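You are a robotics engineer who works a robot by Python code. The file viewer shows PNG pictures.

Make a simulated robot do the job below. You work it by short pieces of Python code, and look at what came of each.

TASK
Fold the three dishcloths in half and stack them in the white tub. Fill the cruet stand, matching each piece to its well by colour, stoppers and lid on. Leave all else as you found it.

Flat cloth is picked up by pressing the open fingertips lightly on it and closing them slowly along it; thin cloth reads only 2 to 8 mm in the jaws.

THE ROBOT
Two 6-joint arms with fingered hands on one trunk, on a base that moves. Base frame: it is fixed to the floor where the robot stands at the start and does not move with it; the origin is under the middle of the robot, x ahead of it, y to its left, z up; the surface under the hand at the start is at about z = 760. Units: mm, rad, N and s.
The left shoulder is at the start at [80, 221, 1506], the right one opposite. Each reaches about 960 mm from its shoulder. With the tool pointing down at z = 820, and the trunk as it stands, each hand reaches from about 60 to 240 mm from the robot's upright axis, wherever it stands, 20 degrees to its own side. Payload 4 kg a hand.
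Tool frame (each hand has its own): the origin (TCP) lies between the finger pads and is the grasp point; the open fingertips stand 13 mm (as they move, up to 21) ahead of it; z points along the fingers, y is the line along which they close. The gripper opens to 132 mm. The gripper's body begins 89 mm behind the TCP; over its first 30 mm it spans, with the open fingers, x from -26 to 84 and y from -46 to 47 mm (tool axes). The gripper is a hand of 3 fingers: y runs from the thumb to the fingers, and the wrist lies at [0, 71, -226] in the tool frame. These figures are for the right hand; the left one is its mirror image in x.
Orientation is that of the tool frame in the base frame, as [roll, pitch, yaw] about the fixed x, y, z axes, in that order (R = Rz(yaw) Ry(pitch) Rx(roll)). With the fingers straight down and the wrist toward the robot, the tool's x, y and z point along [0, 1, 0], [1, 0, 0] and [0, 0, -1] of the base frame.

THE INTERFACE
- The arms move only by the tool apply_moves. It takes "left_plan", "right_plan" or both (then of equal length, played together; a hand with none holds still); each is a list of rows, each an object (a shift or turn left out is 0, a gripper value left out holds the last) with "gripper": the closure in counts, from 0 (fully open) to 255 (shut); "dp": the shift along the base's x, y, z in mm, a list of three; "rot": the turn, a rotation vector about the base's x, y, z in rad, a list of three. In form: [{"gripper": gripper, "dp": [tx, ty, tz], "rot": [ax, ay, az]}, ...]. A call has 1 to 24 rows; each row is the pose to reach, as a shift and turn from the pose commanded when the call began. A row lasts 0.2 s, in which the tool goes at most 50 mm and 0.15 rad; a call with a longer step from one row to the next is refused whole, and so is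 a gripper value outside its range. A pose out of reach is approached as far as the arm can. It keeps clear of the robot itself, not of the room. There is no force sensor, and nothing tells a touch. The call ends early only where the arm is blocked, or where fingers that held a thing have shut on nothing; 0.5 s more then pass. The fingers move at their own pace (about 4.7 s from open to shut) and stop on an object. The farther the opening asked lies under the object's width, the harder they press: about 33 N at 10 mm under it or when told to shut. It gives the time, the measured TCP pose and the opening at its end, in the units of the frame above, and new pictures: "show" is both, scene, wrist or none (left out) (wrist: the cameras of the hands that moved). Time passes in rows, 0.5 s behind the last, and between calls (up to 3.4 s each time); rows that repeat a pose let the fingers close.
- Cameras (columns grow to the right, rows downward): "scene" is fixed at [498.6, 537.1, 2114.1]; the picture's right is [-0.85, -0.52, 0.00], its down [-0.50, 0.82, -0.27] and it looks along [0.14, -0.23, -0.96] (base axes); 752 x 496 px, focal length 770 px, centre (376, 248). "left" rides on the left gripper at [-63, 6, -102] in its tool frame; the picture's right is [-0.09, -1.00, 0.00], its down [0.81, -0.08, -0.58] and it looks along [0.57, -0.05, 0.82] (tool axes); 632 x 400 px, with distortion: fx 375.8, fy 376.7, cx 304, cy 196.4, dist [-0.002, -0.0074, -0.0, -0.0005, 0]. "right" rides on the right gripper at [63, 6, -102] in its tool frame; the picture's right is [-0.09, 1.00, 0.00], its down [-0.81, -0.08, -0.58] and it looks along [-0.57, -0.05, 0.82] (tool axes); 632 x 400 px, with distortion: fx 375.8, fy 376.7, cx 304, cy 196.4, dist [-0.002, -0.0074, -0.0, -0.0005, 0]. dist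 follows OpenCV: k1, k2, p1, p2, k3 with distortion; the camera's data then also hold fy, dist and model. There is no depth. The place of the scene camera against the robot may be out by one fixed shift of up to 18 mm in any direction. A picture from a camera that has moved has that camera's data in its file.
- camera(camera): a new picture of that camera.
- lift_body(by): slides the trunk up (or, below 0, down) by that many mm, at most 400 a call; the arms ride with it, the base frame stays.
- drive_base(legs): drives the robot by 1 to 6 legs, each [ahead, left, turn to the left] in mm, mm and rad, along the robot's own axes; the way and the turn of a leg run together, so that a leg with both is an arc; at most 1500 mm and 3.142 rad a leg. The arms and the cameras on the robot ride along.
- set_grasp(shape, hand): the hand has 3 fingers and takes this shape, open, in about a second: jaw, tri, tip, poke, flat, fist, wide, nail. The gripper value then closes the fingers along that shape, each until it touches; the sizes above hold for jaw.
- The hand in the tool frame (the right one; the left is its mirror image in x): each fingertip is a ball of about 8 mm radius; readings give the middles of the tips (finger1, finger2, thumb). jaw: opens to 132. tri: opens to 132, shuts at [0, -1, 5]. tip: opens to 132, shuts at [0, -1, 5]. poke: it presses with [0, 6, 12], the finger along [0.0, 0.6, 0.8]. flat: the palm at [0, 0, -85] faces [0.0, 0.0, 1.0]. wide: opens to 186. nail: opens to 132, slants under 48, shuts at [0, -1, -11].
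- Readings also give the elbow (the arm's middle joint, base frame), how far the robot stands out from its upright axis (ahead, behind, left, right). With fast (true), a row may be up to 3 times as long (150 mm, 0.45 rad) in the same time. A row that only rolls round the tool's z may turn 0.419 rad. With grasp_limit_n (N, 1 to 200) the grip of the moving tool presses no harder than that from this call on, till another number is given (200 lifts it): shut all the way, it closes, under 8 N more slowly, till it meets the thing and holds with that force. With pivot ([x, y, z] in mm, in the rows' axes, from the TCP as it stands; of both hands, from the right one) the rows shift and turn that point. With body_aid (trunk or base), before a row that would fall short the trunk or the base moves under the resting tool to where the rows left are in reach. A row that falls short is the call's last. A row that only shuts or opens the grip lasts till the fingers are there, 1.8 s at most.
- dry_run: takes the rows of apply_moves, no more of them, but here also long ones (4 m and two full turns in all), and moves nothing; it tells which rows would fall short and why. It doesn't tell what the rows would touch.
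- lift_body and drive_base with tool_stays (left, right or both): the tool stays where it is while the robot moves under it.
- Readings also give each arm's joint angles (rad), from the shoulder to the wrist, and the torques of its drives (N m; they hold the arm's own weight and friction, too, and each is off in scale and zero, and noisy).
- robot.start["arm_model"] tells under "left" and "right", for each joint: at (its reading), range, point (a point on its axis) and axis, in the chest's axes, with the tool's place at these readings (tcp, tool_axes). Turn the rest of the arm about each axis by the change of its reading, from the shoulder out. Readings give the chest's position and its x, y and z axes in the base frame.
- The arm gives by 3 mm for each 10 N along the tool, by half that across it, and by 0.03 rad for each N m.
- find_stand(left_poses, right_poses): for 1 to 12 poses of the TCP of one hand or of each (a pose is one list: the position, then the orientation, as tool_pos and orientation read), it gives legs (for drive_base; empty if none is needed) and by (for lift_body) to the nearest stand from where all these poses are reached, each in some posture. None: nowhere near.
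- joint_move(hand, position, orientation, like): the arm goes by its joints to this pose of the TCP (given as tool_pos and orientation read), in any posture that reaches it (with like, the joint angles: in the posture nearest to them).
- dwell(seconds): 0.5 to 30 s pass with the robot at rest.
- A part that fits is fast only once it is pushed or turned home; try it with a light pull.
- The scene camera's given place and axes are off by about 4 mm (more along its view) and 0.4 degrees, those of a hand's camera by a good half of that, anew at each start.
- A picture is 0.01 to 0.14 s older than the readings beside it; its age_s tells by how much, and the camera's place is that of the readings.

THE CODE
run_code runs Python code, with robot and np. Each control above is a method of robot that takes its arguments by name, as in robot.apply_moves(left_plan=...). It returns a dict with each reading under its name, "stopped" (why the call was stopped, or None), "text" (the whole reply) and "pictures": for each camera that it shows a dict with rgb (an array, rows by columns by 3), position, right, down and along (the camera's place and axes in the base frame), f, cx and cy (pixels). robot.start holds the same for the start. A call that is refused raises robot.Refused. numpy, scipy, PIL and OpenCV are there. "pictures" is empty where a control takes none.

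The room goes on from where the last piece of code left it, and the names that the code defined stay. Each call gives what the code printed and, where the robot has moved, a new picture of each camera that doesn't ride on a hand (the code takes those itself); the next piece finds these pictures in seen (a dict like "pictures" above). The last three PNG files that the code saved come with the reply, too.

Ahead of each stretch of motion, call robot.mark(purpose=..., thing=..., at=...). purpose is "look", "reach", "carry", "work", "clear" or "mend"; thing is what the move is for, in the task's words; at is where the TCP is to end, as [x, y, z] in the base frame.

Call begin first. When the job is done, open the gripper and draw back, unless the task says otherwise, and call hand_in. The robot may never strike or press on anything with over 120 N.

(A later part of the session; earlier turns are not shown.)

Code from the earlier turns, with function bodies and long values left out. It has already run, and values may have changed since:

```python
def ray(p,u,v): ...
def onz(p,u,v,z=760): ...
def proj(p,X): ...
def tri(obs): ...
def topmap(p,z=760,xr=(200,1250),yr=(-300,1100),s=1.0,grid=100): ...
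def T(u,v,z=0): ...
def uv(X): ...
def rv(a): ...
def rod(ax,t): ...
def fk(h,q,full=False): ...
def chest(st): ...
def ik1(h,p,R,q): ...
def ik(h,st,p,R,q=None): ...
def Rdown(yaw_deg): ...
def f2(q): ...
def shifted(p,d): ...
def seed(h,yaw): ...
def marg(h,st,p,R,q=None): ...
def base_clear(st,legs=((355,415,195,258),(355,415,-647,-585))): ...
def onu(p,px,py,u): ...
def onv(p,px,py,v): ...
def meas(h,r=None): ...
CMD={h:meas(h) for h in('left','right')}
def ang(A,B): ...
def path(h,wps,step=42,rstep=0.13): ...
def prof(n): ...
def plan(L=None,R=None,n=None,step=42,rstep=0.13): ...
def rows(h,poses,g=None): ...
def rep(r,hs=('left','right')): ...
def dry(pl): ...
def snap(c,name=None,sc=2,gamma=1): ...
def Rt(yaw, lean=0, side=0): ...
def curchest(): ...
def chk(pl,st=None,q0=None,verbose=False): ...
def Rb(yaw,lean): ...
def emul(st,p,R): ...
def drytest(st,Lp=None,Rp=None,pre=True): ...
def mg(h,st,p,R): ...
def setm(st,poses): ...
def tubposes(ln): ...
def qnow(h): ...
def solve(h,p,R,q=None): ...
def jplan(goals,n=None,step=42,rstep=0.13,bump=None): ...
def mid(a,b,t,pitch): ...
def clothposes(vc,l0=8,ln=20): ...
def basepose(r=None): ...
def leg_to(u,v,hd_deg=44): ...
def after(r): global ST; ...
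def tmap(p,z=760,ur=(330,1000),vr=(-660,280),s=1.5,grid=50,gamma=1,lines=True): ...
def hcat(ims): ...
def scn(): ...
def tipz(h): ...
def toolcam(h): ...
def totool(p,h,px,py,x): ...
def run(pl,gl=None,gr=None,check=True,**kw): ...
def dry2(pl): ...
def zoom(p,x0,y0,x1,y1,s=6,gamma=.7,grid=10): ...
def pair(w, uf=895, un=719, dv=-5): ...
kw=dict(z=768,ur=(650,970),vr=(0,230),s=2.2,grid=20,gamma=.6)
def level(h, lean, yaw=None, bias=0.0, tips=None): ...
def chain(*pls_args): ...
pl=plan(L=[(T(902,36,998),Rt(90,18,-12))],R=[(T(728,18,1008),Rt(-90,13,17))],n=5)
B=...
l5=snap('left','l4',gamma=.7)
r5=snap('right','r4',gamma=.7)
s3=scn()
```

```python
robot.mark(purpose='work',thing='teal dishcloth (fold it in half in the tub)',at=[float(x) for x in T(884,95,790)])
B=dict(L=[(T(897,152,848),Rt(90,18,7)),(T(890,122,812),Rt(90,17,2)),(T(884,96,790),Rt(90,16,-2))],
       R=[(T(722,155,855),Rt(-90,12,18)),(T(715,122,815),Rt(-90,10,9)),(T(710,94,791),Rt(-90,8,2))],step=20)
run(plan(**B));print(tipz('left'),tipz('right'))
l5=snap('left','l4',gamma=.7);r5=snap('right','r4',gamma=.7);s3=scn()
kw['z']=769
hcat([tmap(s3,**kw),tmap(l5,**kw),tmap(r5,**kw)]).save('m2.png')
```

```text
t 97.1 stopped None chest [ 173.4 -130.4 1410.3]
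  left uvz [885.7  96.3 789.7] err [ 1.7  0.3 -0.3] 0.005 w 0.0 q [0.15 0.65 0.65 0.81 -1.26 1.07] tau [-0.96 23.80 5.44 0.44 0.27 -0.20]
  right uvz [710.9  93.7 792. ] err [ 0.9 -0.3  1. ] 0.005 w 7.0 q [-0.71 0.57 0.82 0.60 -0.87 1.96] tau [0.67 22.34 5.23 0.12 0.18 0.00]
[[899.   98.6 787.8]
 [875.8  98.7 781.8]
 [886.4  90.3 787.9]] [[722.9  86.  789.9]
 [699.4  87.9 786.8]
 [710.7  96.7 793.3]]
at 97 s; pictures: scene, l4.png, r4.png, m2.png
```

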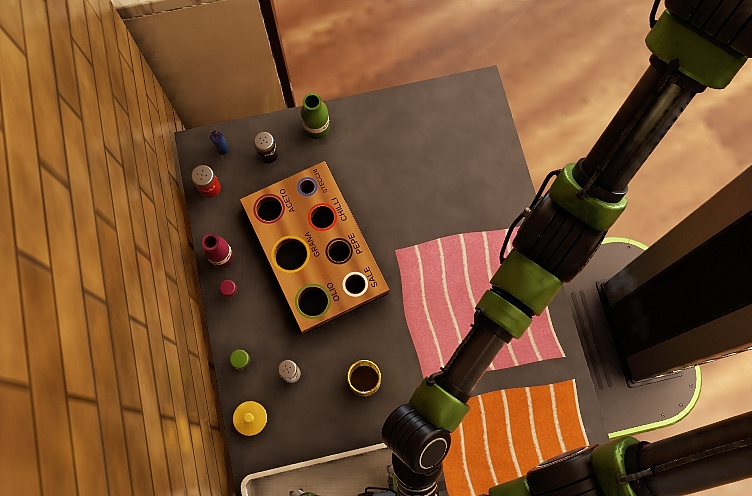

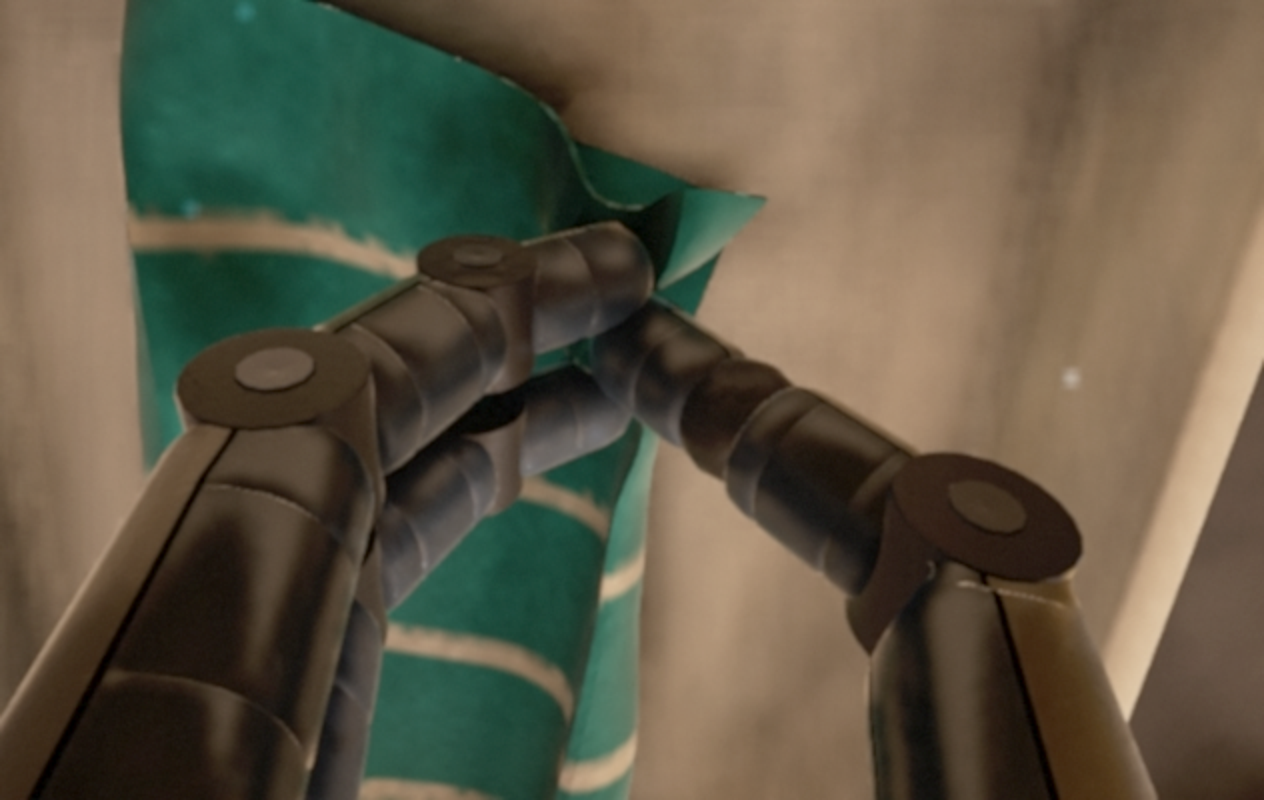

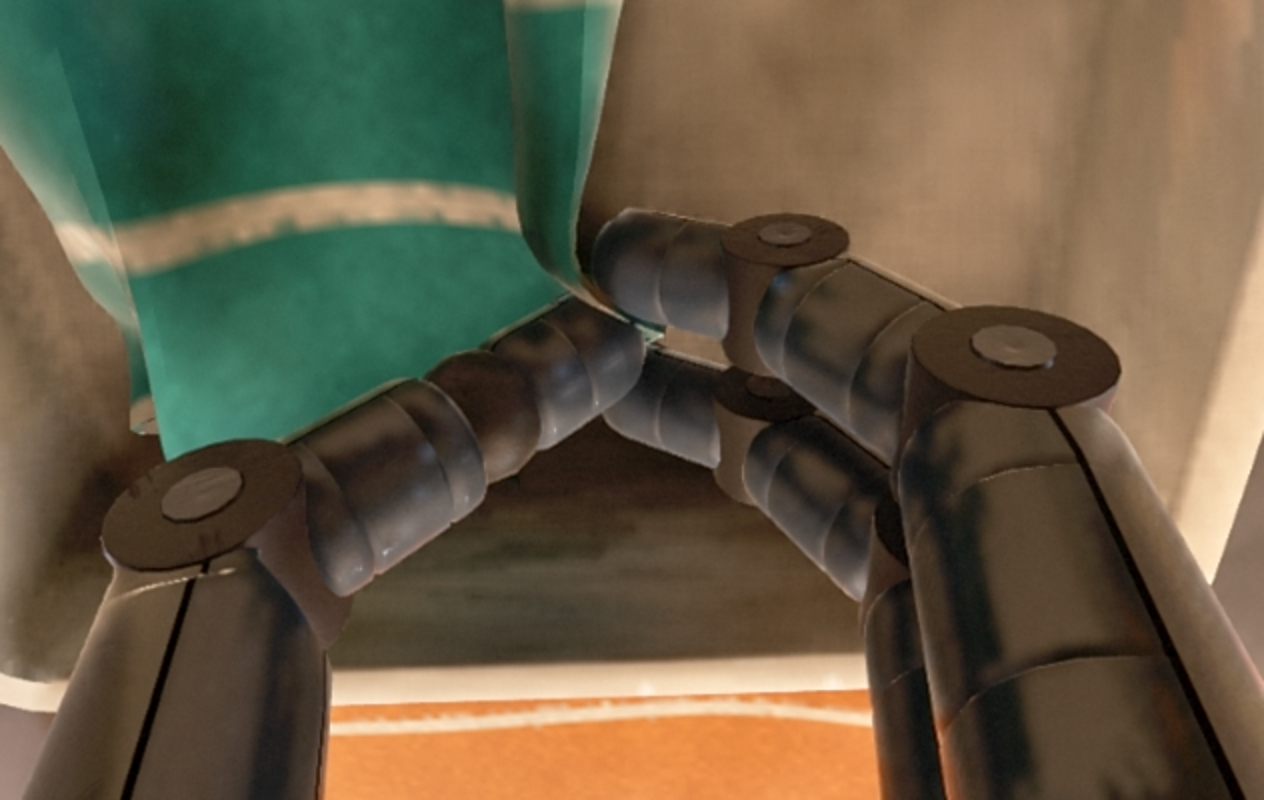

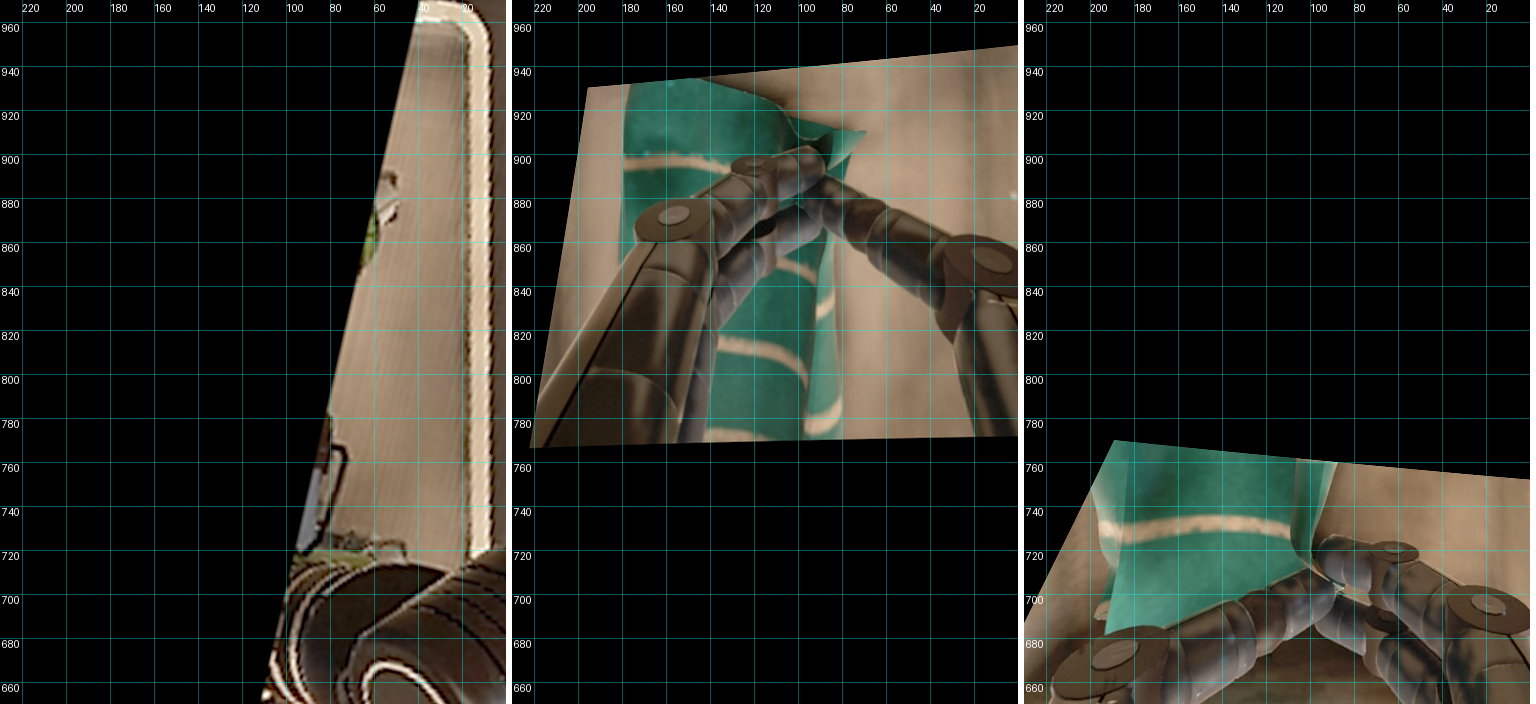

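```python
robot.mark(purpose='work',thing='teal dishcloth (even up the two halves)',at=[float(x) for x in T(896,76,783)])
Ln=[(885,98,792),(885,100,790),(885,100,786),(885,100,783),(886,98,782.5),(889,92,782.5),(892,86,782.5),(895,81,782.5),(897,77,782.5),(897,76,783)]
Rn=[(710,108,794),(710,122,792),(710,127,784),(710,127,778),(711,122,777.3),(714,108,777.3),(717,94,777.3),(720,82,777.3),(722,75,777.3),(722,73,777.5)]
pl={'left':[(T(*x),Rt(90,16,-2)) for x in Ln],'right':[(T(*x),Rt(-90,7,s)) for x,s in zip(Rn,np.linspace(2,-5,10))]}
run(pl);print(tipz('left'),tipz('right'))
l5=snap('left','l4',gamma=.7);r5=snap('right','r4',gamma=.7);s3=scn()
hcat([tmap(s3,**kw),tmap(l5,**kw),tmap(r5,**kw)]).save('m2.png')
```

```text
t 99.4 stopped None chest [ 172.9 -130.4 1410.3]
  left uvz [899.1  76.7 782.6] err [ 2.1  0.7 -0.4] 0.005 w 0.0 q [0.11 0.76 0.41 0.85 -1.15 1.00] tau [-1.60 23.70 4.98 0.33 0.22 -0.15]
  right uvz [723.   73.5 779.1] err [1.  0.5 1.6] 0.006 w 7.0 q [-0.70 0.66 0.64 0.52 -0.87 1.97] tau [0.61 20.52 4.21 0.07 -0.01 0.07]
[[912.4  79.  780.7]
 [889.2  79.1 774.7]
 [899.9  70.7 780.8]] [[735.   65.6 777.8]
 [711.4  67.1 774.8]
 [722.8  76.7 780. ]]
at 99 s; pictures: scene, l4.png, r4.png, m2.png
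```

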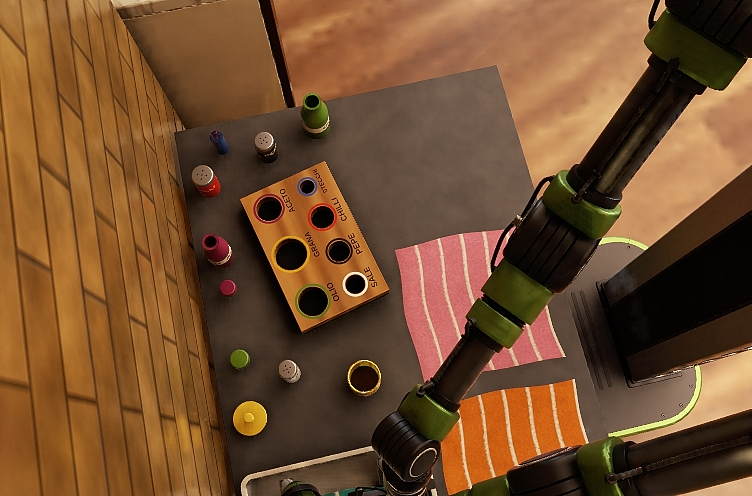

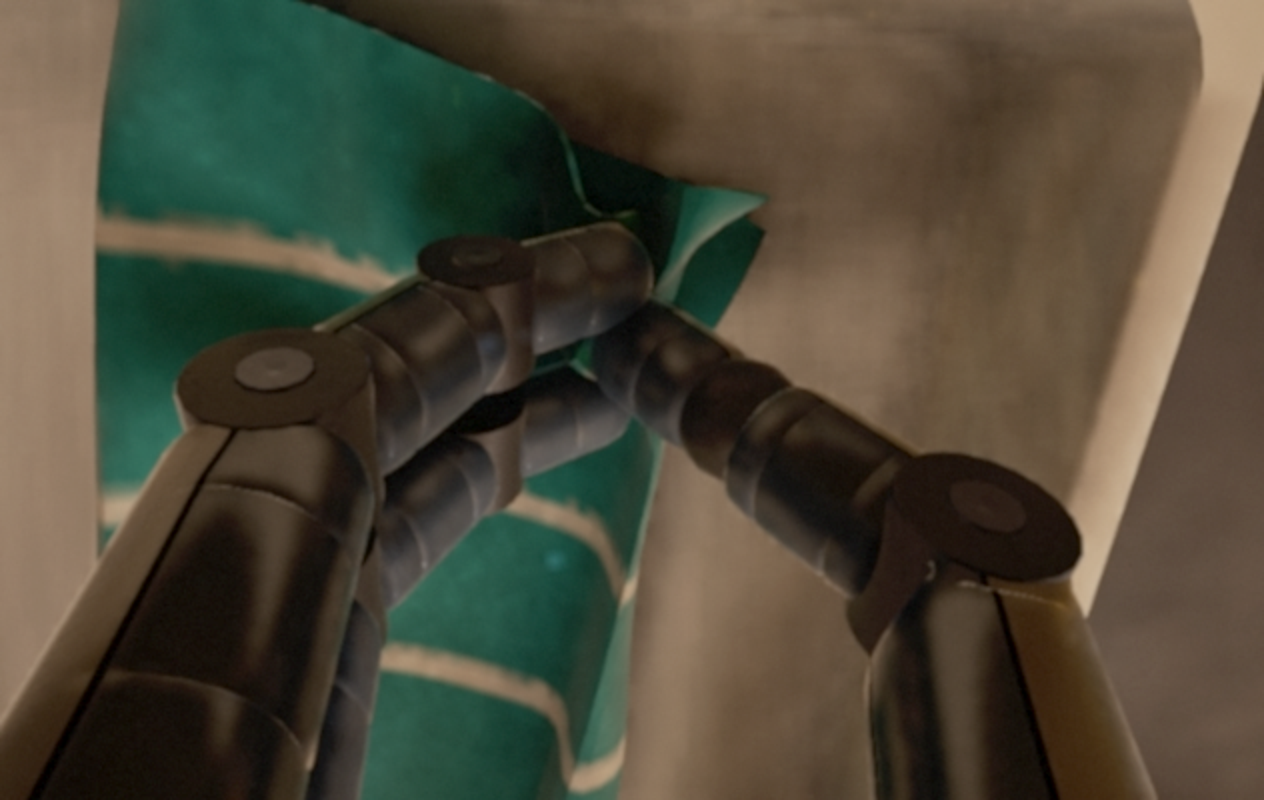

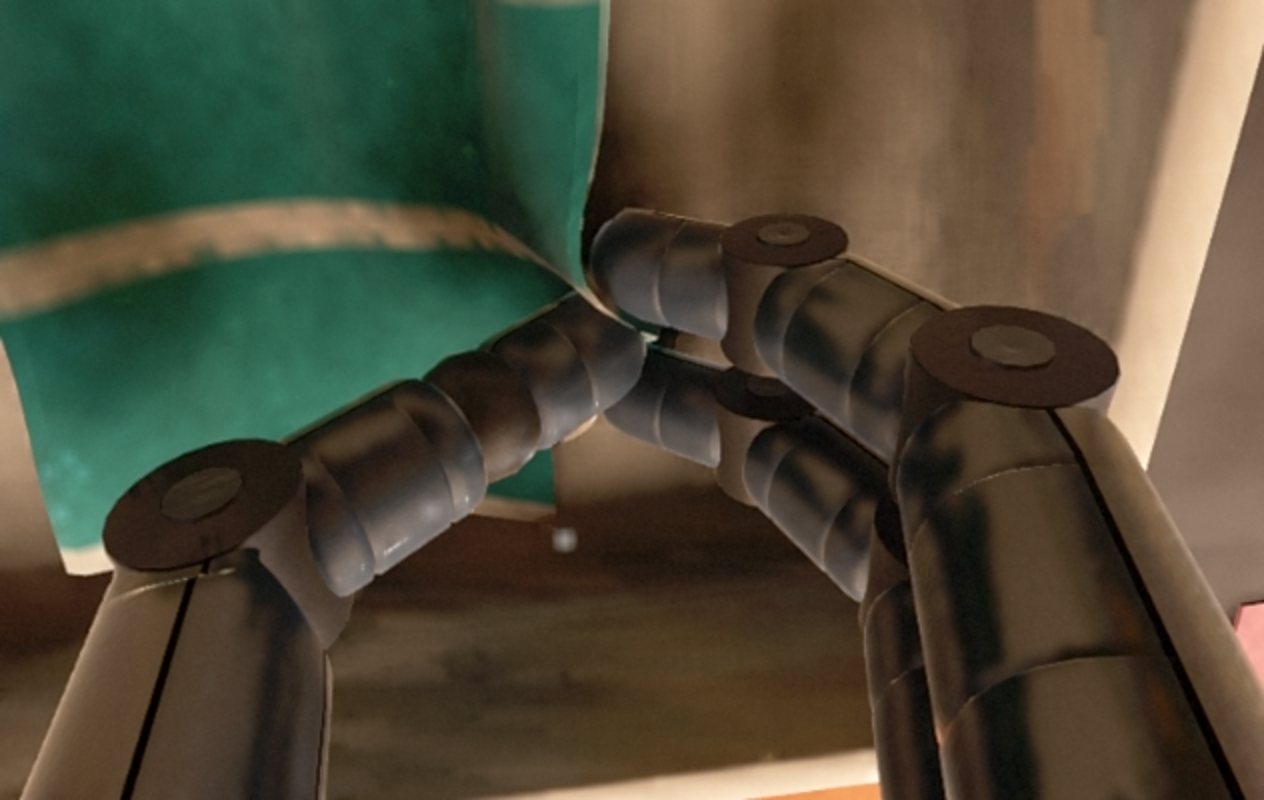

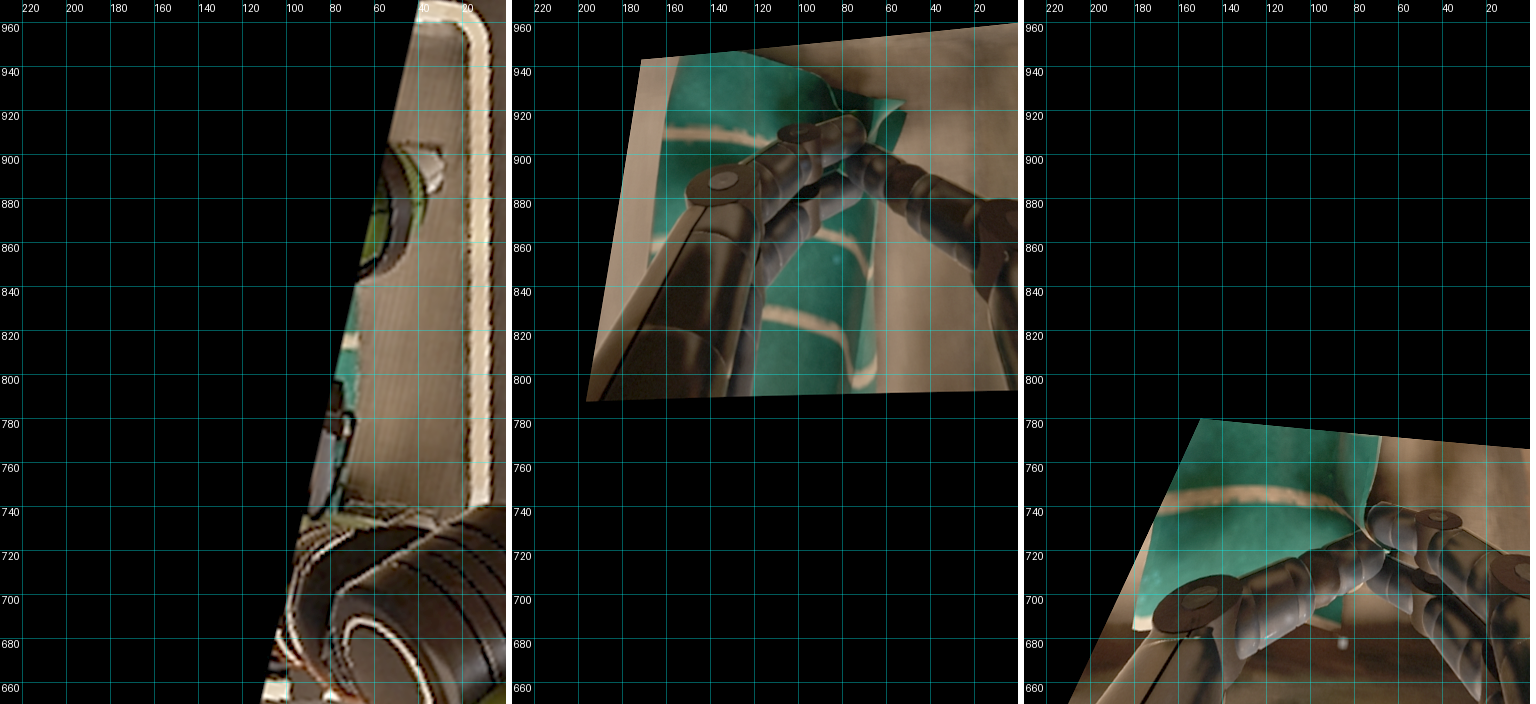

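```python
B=dict(L=[(T(897,95,812),Rt(90,17,1)),(T(897,135,850),Rt(90,18,7)),(T(897,165,858),Rt(90,18,10)),(T(896,158,828),Rt(90,18,10)),(T(894,125,803),Rt(90,17,5)),(T(893,98,788),Rt(90,16,1))],
       R=[(T(723,100,815),Rt(-90,9,4)),(T(724,148,858),Rt(-90,11,18)),(T(724,180,868),Rt(-90,12,25)),(T(723,174,835),Rt(-90,12,24)),(T(721,145,806),Rt(-90,10,15)),(T(720,120,789),Rt(-90,8,6))],step=20)
run(plan(**B));print(tipz('left'),tipz('right'))
l5=snap('left','l4',gamma=.7);r5=snap('right','r4',gamma=.7);s3=scn()
hcat([tmap(s3,**kw),tmap(l5,**kw),tmap(r5,**kw)]).save('m2.png')
```

```text
t 102.9 stopped None chest [ 173.3 -130.3 1410.3]
  left uvz [894.3  97.9 787.7] err [ 1.3 -0.1 -0.3] 0.005 w 0.0 q [0.13 0.69 0.58 0.77 -1.21 1.07] tau [-0.88 24.87 5.64 0.41 0.20 -0.17]
  right uvz [721.2 119.9 789.6] err [ 1.2 -0.1  0.6] 0.006 w 7.0 q [-0.71 0.66 0.63 0.74 -0.76 1.83] tau [-0.09 23.50 5.07 0.27 0.11 -0.05]
[[907.6 100.3 785.9]
 [884.3 100.7 780. ]
 [895.   92.  785.6]] [[733.2 112.3 787. ]
 [710.1 115.3 784.8]
 [721.  122.8 791.1]]
at 103 s; pictures: scene, l4.png, r4.png, m2.png
```

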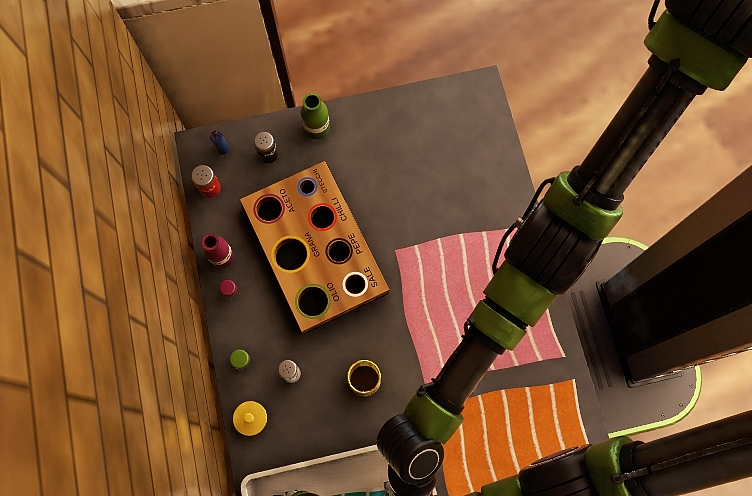

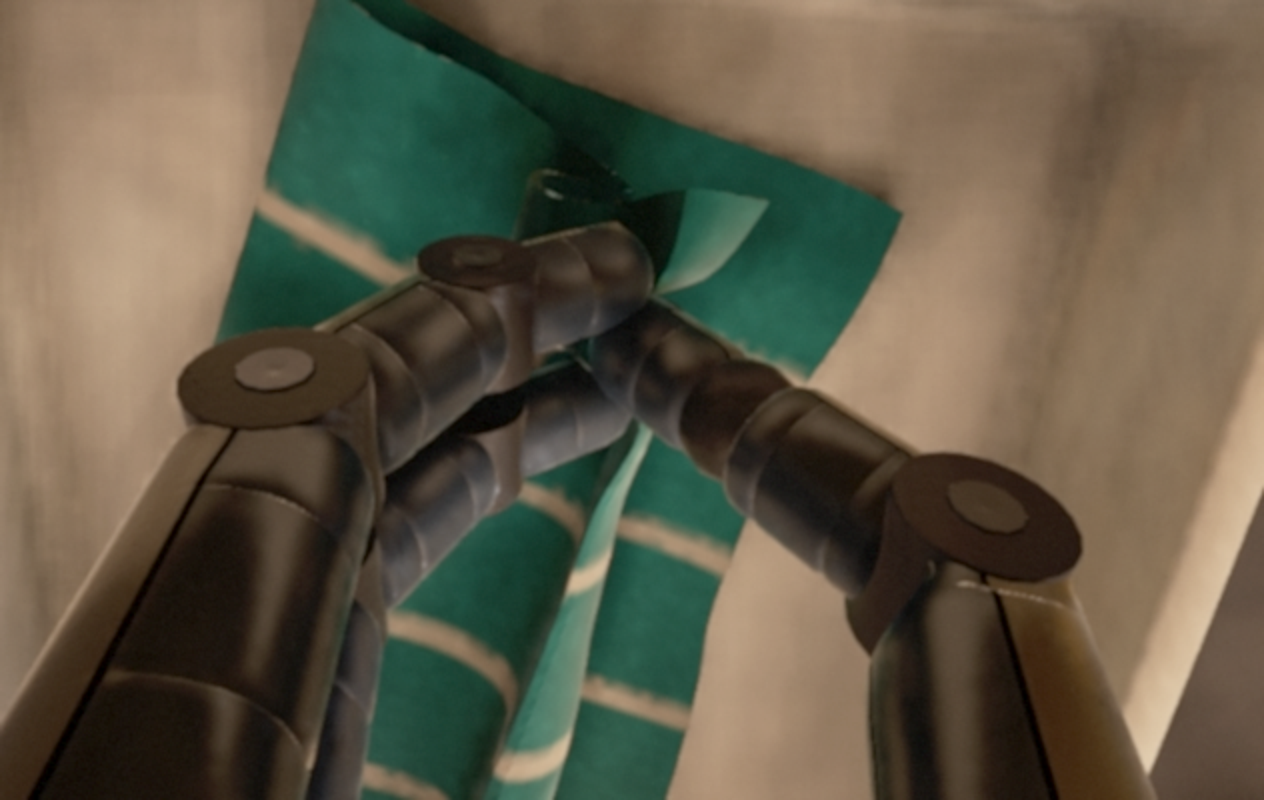

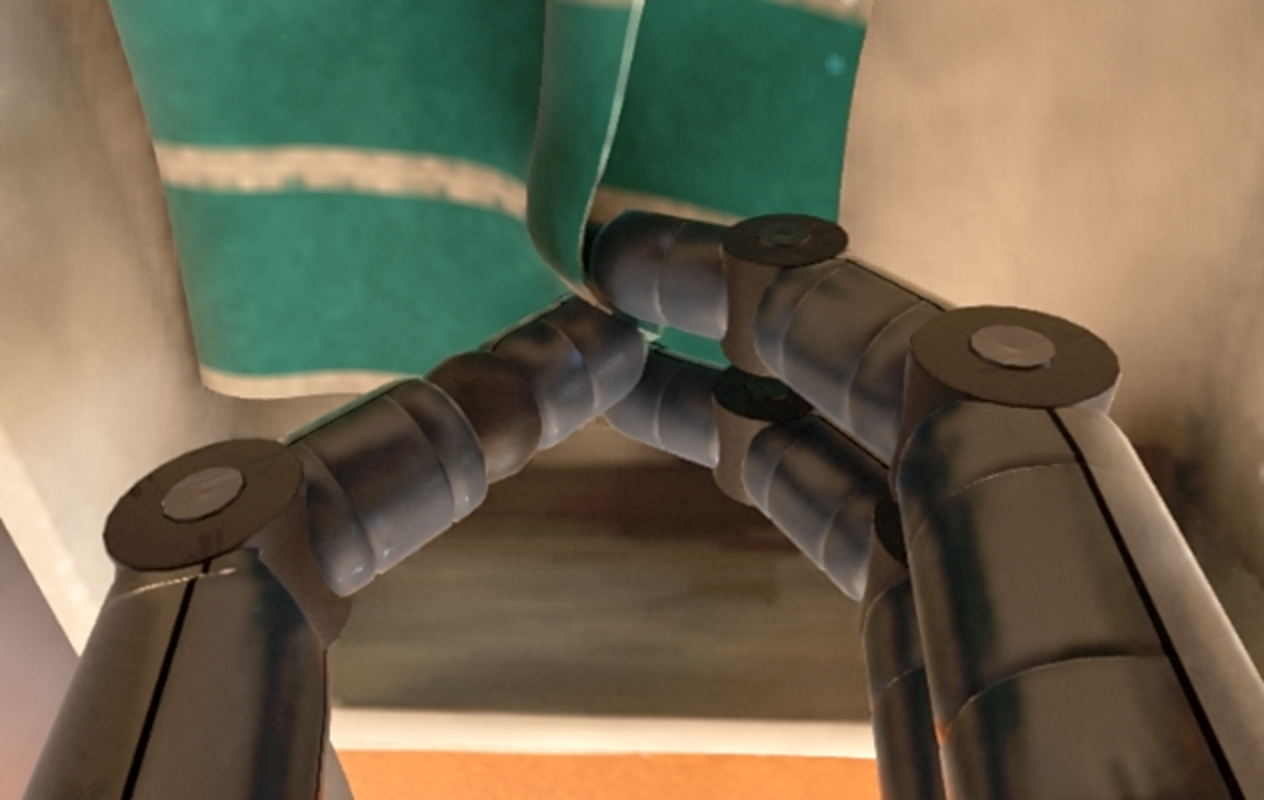

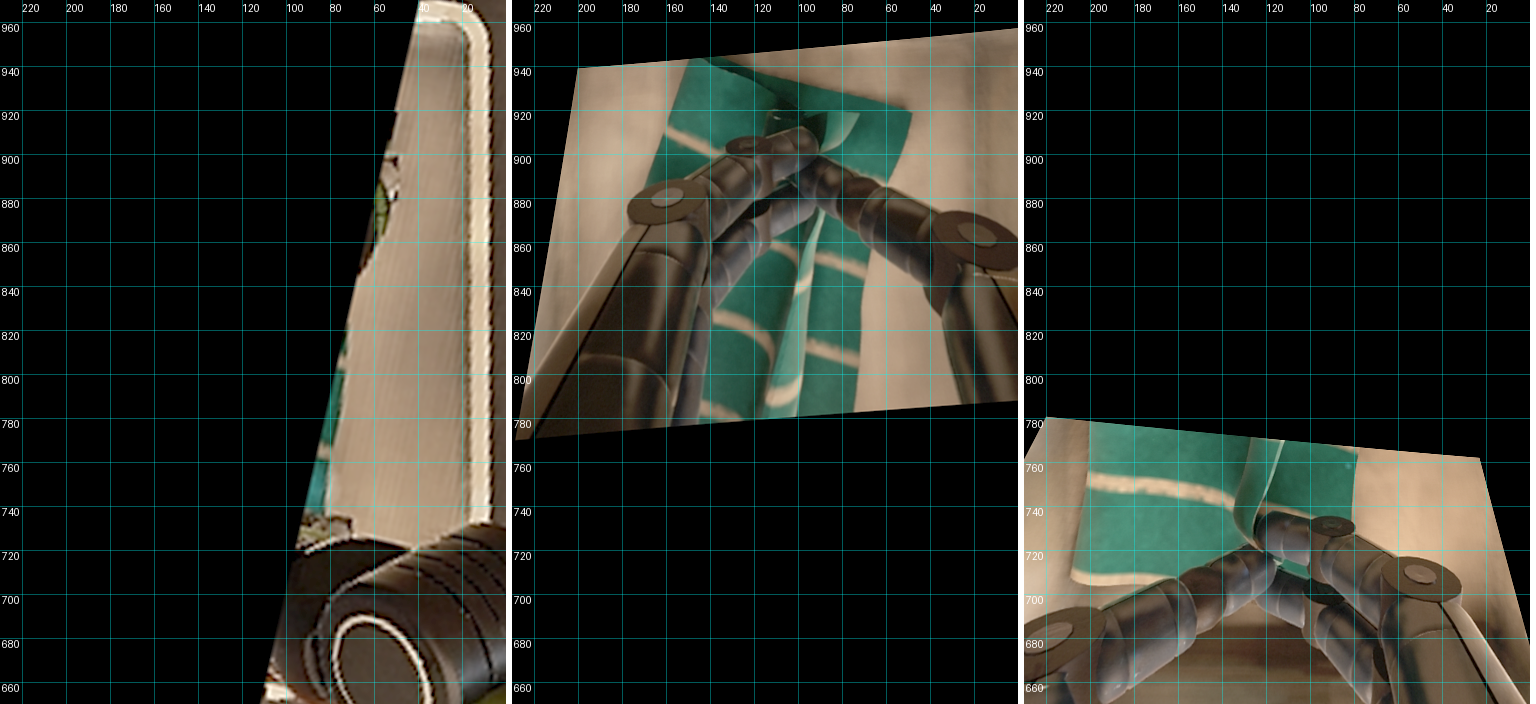

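```python
Ln=[(893,98,789),(893,97,789),(893,95,789),(893,93,789),(893,92,789),(893,92,791)]
Rn=[(720,119,782),(720,118,777.5),(720,111,777.3),(720,101,777.3),(720,93,777.3),(720,91,779)]
p1={'left':[(T(*x),Rt(90,16,1)) for x in Ln],'right':[(T(*x),Rt(-90,7,s)) for x,s in zip(Rn,np.linspace(4,0,6))]}
save=dict(CMD);CMD['left'],CMD['right']=p1['left'][-1],p1['right'][-1]
B=dict(L=[(T(895,120,850),Rt(90,17,5)),(T(897,160,897),Rt(90,18,10)),(T(897,188,873),Rt(90,18,15)),(T(896,160,848),Rt(90,18,10)),(T(894,125,815),Rt(90,17,5)),(T(893,94,788),Rt(90,16,1))],
       R=[(T(721,122,850),Rt(-90,9,13)),(T(723,160,893),Rt(-90,12,23)),(T(723,186,880),Rt(-90,12,28)),(T(722,160,852),Rt(-90,12,22)),(T(720,127,817),Rt(-90,10,13)),(T(719,96,789),Rt(-90,8,4))],step=20)
p2=plan(**B);CMD.update(save)
run({h:p1[h]+p2[h] for h in p1});print(tipz('left'),tipz('right'))
l5=snap('left','l4',gamma=.7);r5=snap('right','r4',gamma=.7);s3=scn()
hcat([tmap(s3,**kw),tmap(l5,**kw),tmap(r5,**kw)]).save('m2.png')
```

```text
t 107.8 stopped None chest [ 173.3 -130.5 1410.3]
  left uvz [894.1  93.8 787.4] err [ 1.1 -0.2 -0.6] 0.006 w 0.0 q [0.12 0.69 0.58 0.76 -1.21 1.08] tau [-1.20 23.86 5.46 0.39 0.27 -0.22]
  right uvz [719.5  95.7 789.7] err [ 0.5 -0.3  0.7] 0.007 w 7.0 q [-0.69 0.59 0.77 0.67 -0.84 1.89] tau [0.41 22.00 4.79 0.13 0.15 0.00]
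[[907.5  96.3 785.6]
 [884.2  96.7 779.7]
 [894.9  88.  785.3]] [[731.5  88.  787.4]
 [708.5  90.9 785.1]
 [719.3  98.7 791.1]]
at 108 s; pictures: scene, l4.png, r4.png, m2.png
```

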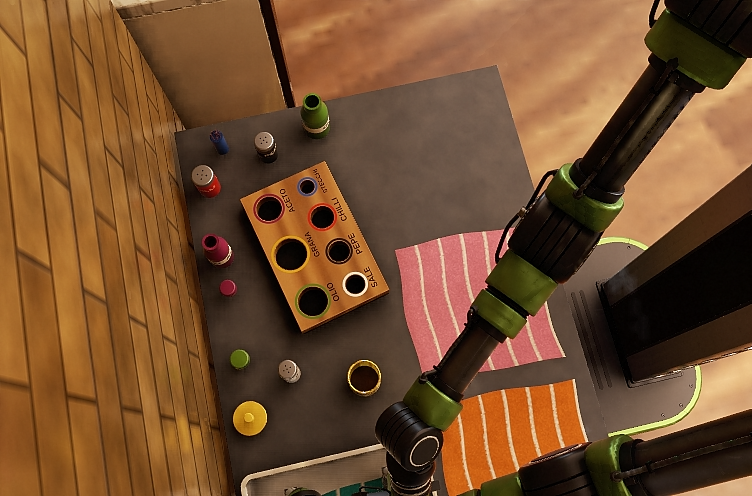

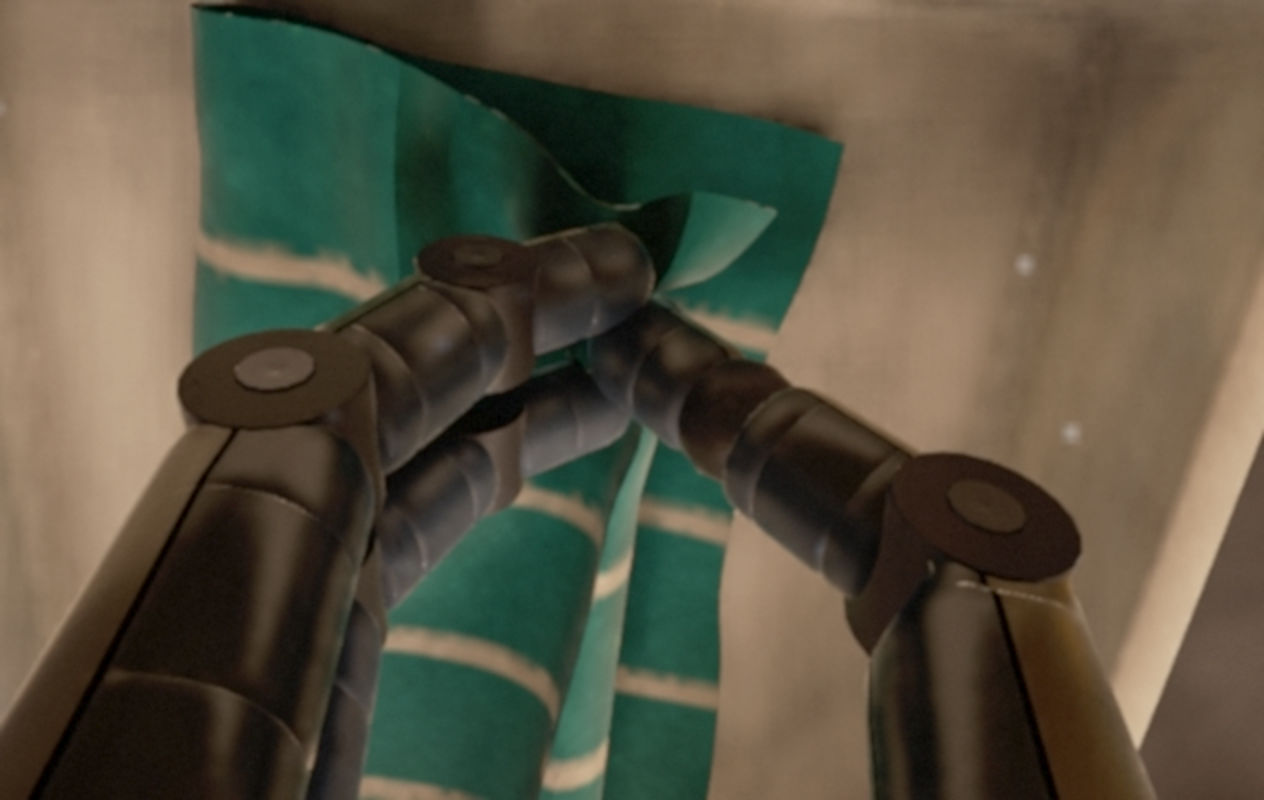

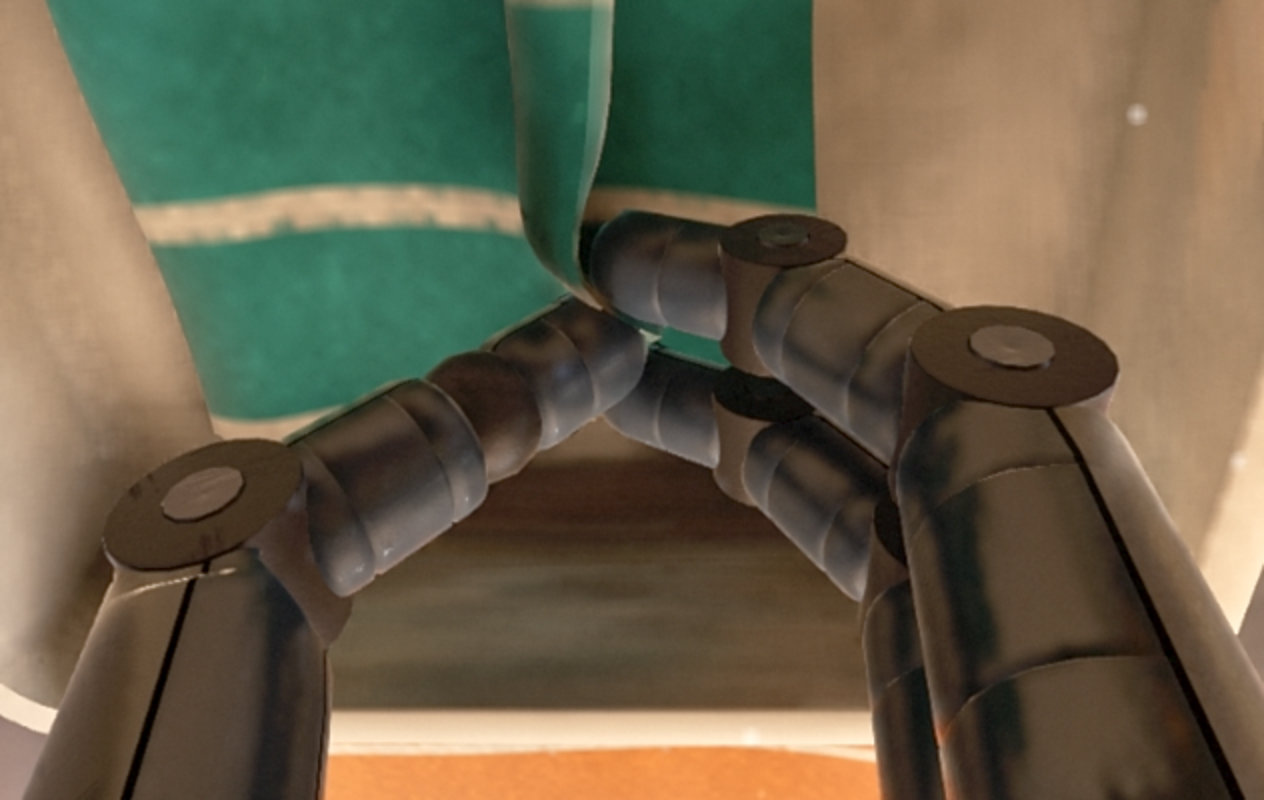

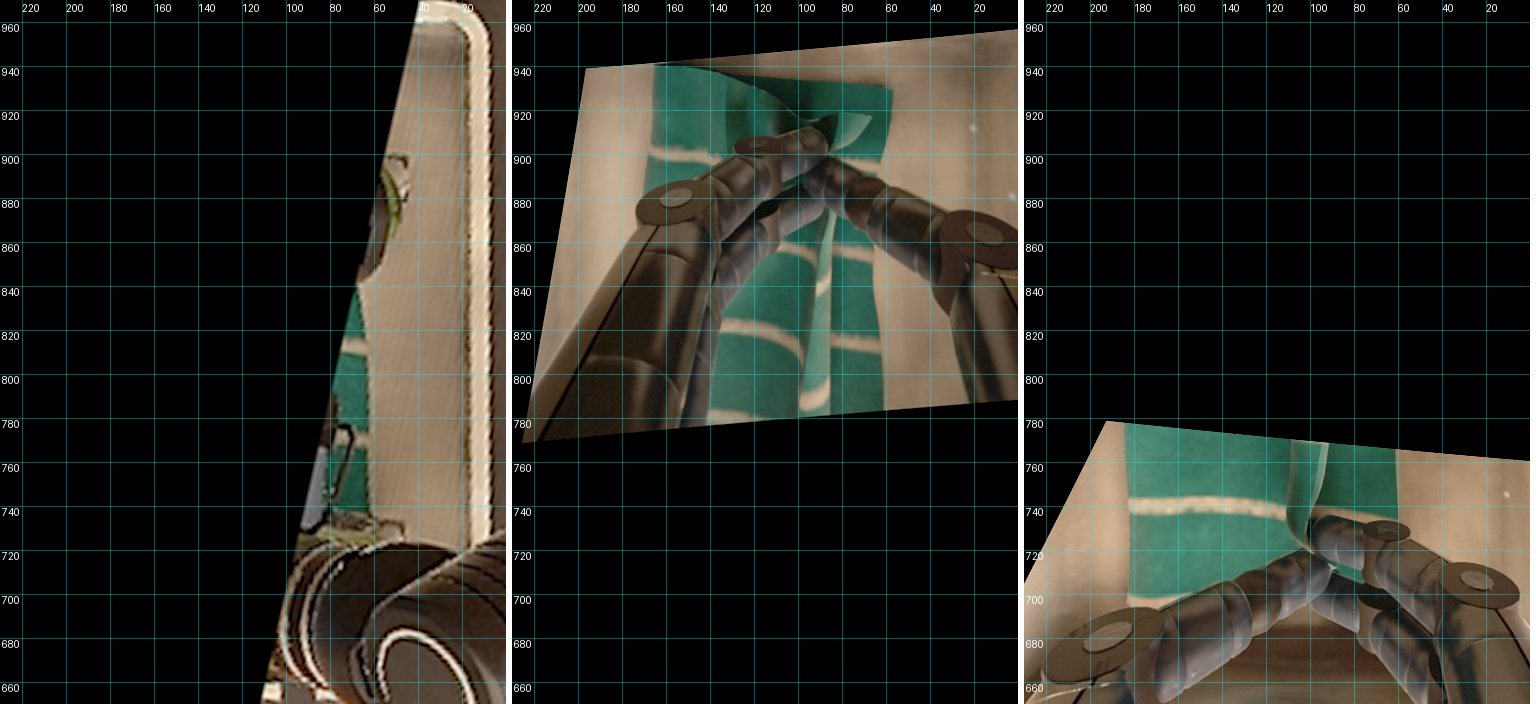

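```python
robot.mark(purpose='clear',thing='teal dishcloth',at=[float(x) for x in T(885,85,860)])
run({h:[CMD[h]] for h in CMD},gl=205,gr=205)
pl=plan(L=[(T(892,88,810),None),(T(885,80,868),Rt(90,14,1))],R=[(T(719,90,812),None),(T(712,80,868),Rt(-90,8,6))],step=28)
run(pl)
l5=snap('left','l4',gamma=.7);r5=snap('right','r4',gamma=.7);s3=scn()
hcat([tmap(s3,**kw),tmap(l5,**kw),tmap(r5,**kw)]).save('m2.png')
```

```text
t 109.5 stopped None chest [ 173.4 -130.4 1410.3]
  left uvz [894.3  93.9 787.5] err [ 1.3 -0.1 -0.5] 0.006 w 26.3 q [0.12 0.69 0.58 0.76 -1.21 1.08] tau [-1.09 24.30 5.24 0.26 0.09 -0.11]
  right uvz [719.2  95.9 789.7] err [ 0.2 -0.1  0.7] 0.006 w 23.7 q [-0.69 0.59 0.77 0.67 -0.84 1.90] tau [1.49 22.61 5.55 0.10 0.36 -0.12]
t 111.0 stopped None chest [ 173.3 -130.5 1410.3]
  left uvz [885.   79.9 868.3] err [-0.  -0.1  0.3] 0.002 w 26.3 q [0.10 0.58 1.02 0.70 -1.47 1.35] tau [-0.84 23.58 5.41 0.34 0.16 -0.12]
  right uvz [712.3  79.7 869. ] err [ 0.3 -0.3  1. ] 0.007 w 23.7 q [-0.67 0.47 1.20 0.59 -1.09 2.08] tau [1.52 21.01 5.81 0.11 0.37 -0.09]
at 111 s; pictures: scene, l4.png, r4.png, m2.png
```

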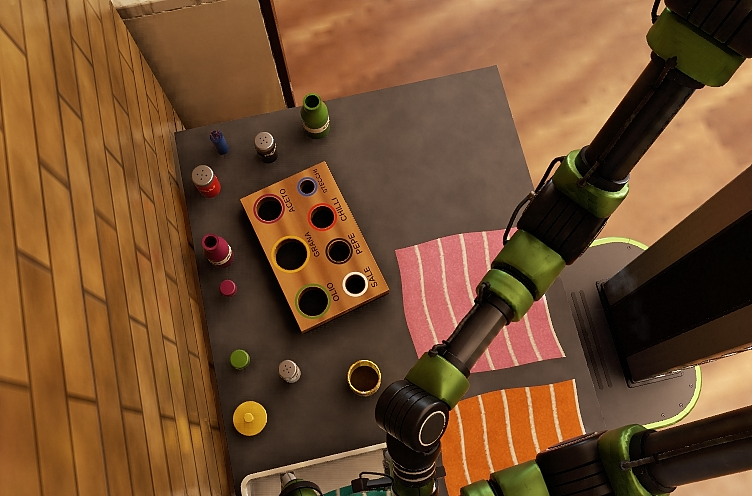

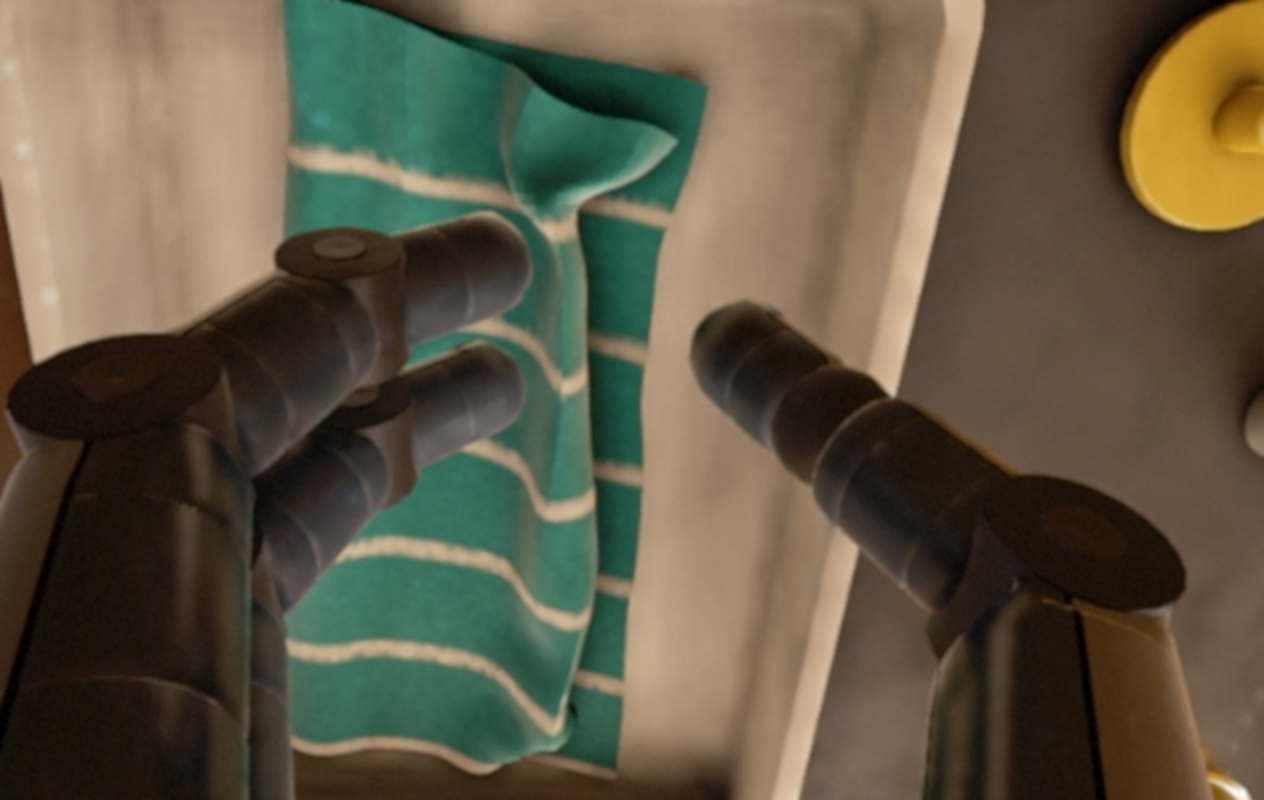

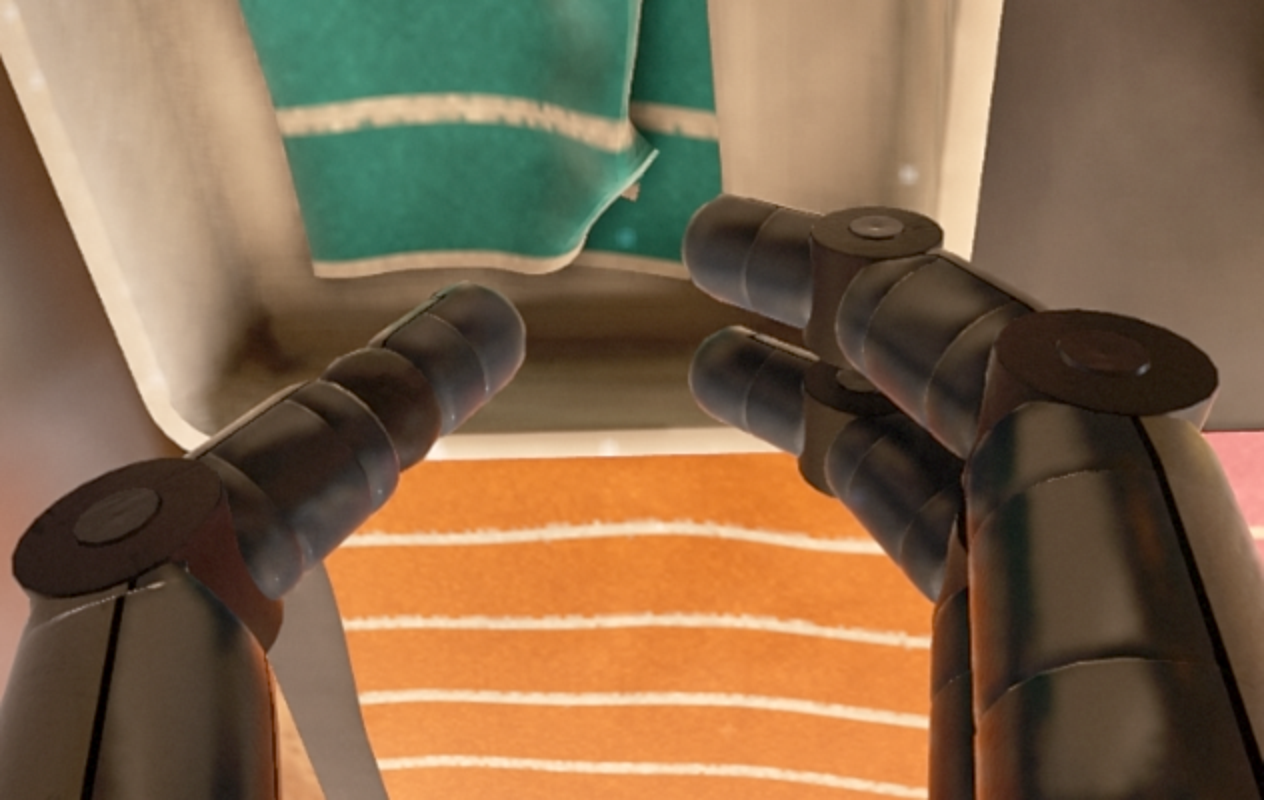

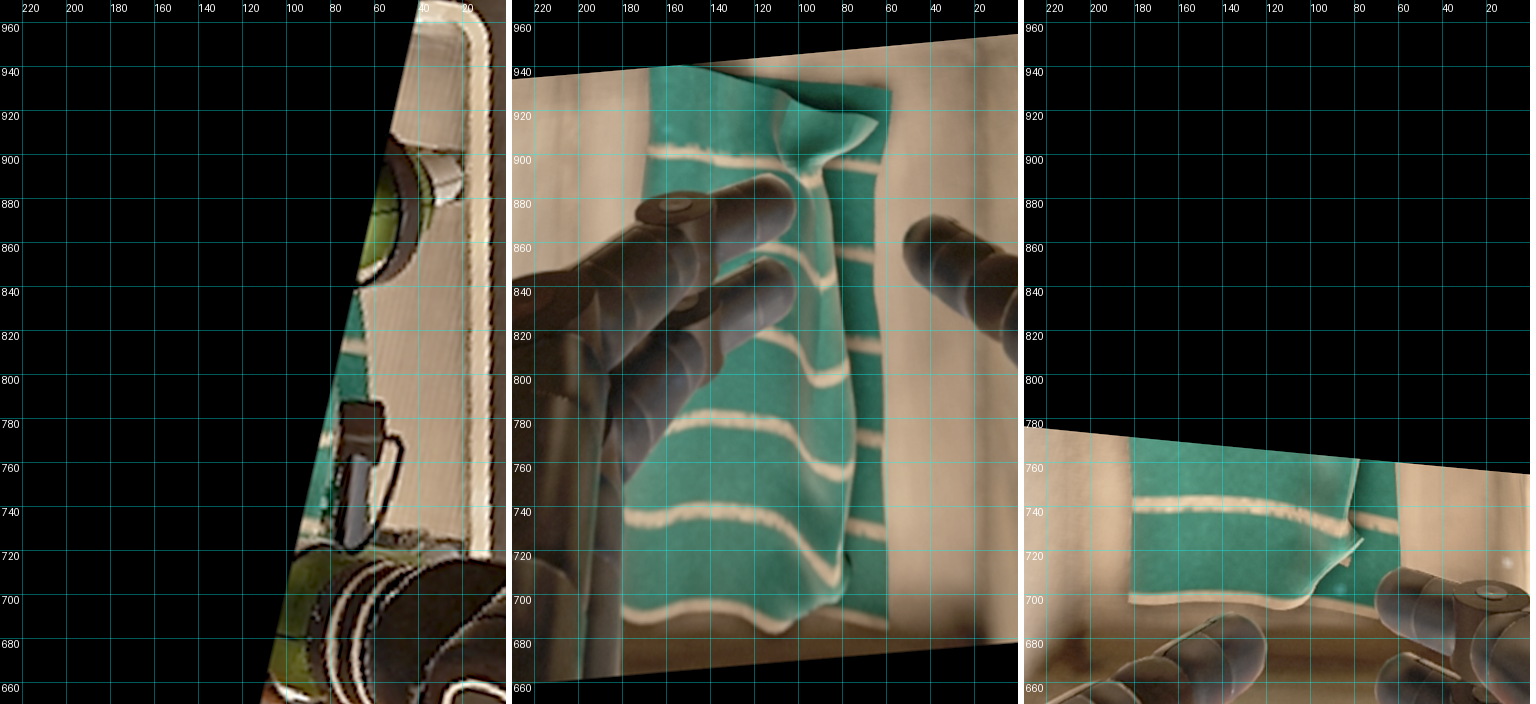

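```python
l6=snap('left');r6=snap('right')
hcat([zoom(l6,220,0,370,130,5,.6),zoom(r6,250,30,380,160,5,.6)]).save('z1.png')
hcat([zoom(l6,200,290,340,400,6,.6)]).save('z2.png')
```

```text
at 111 s; pictures: z1.png, z2.png
```

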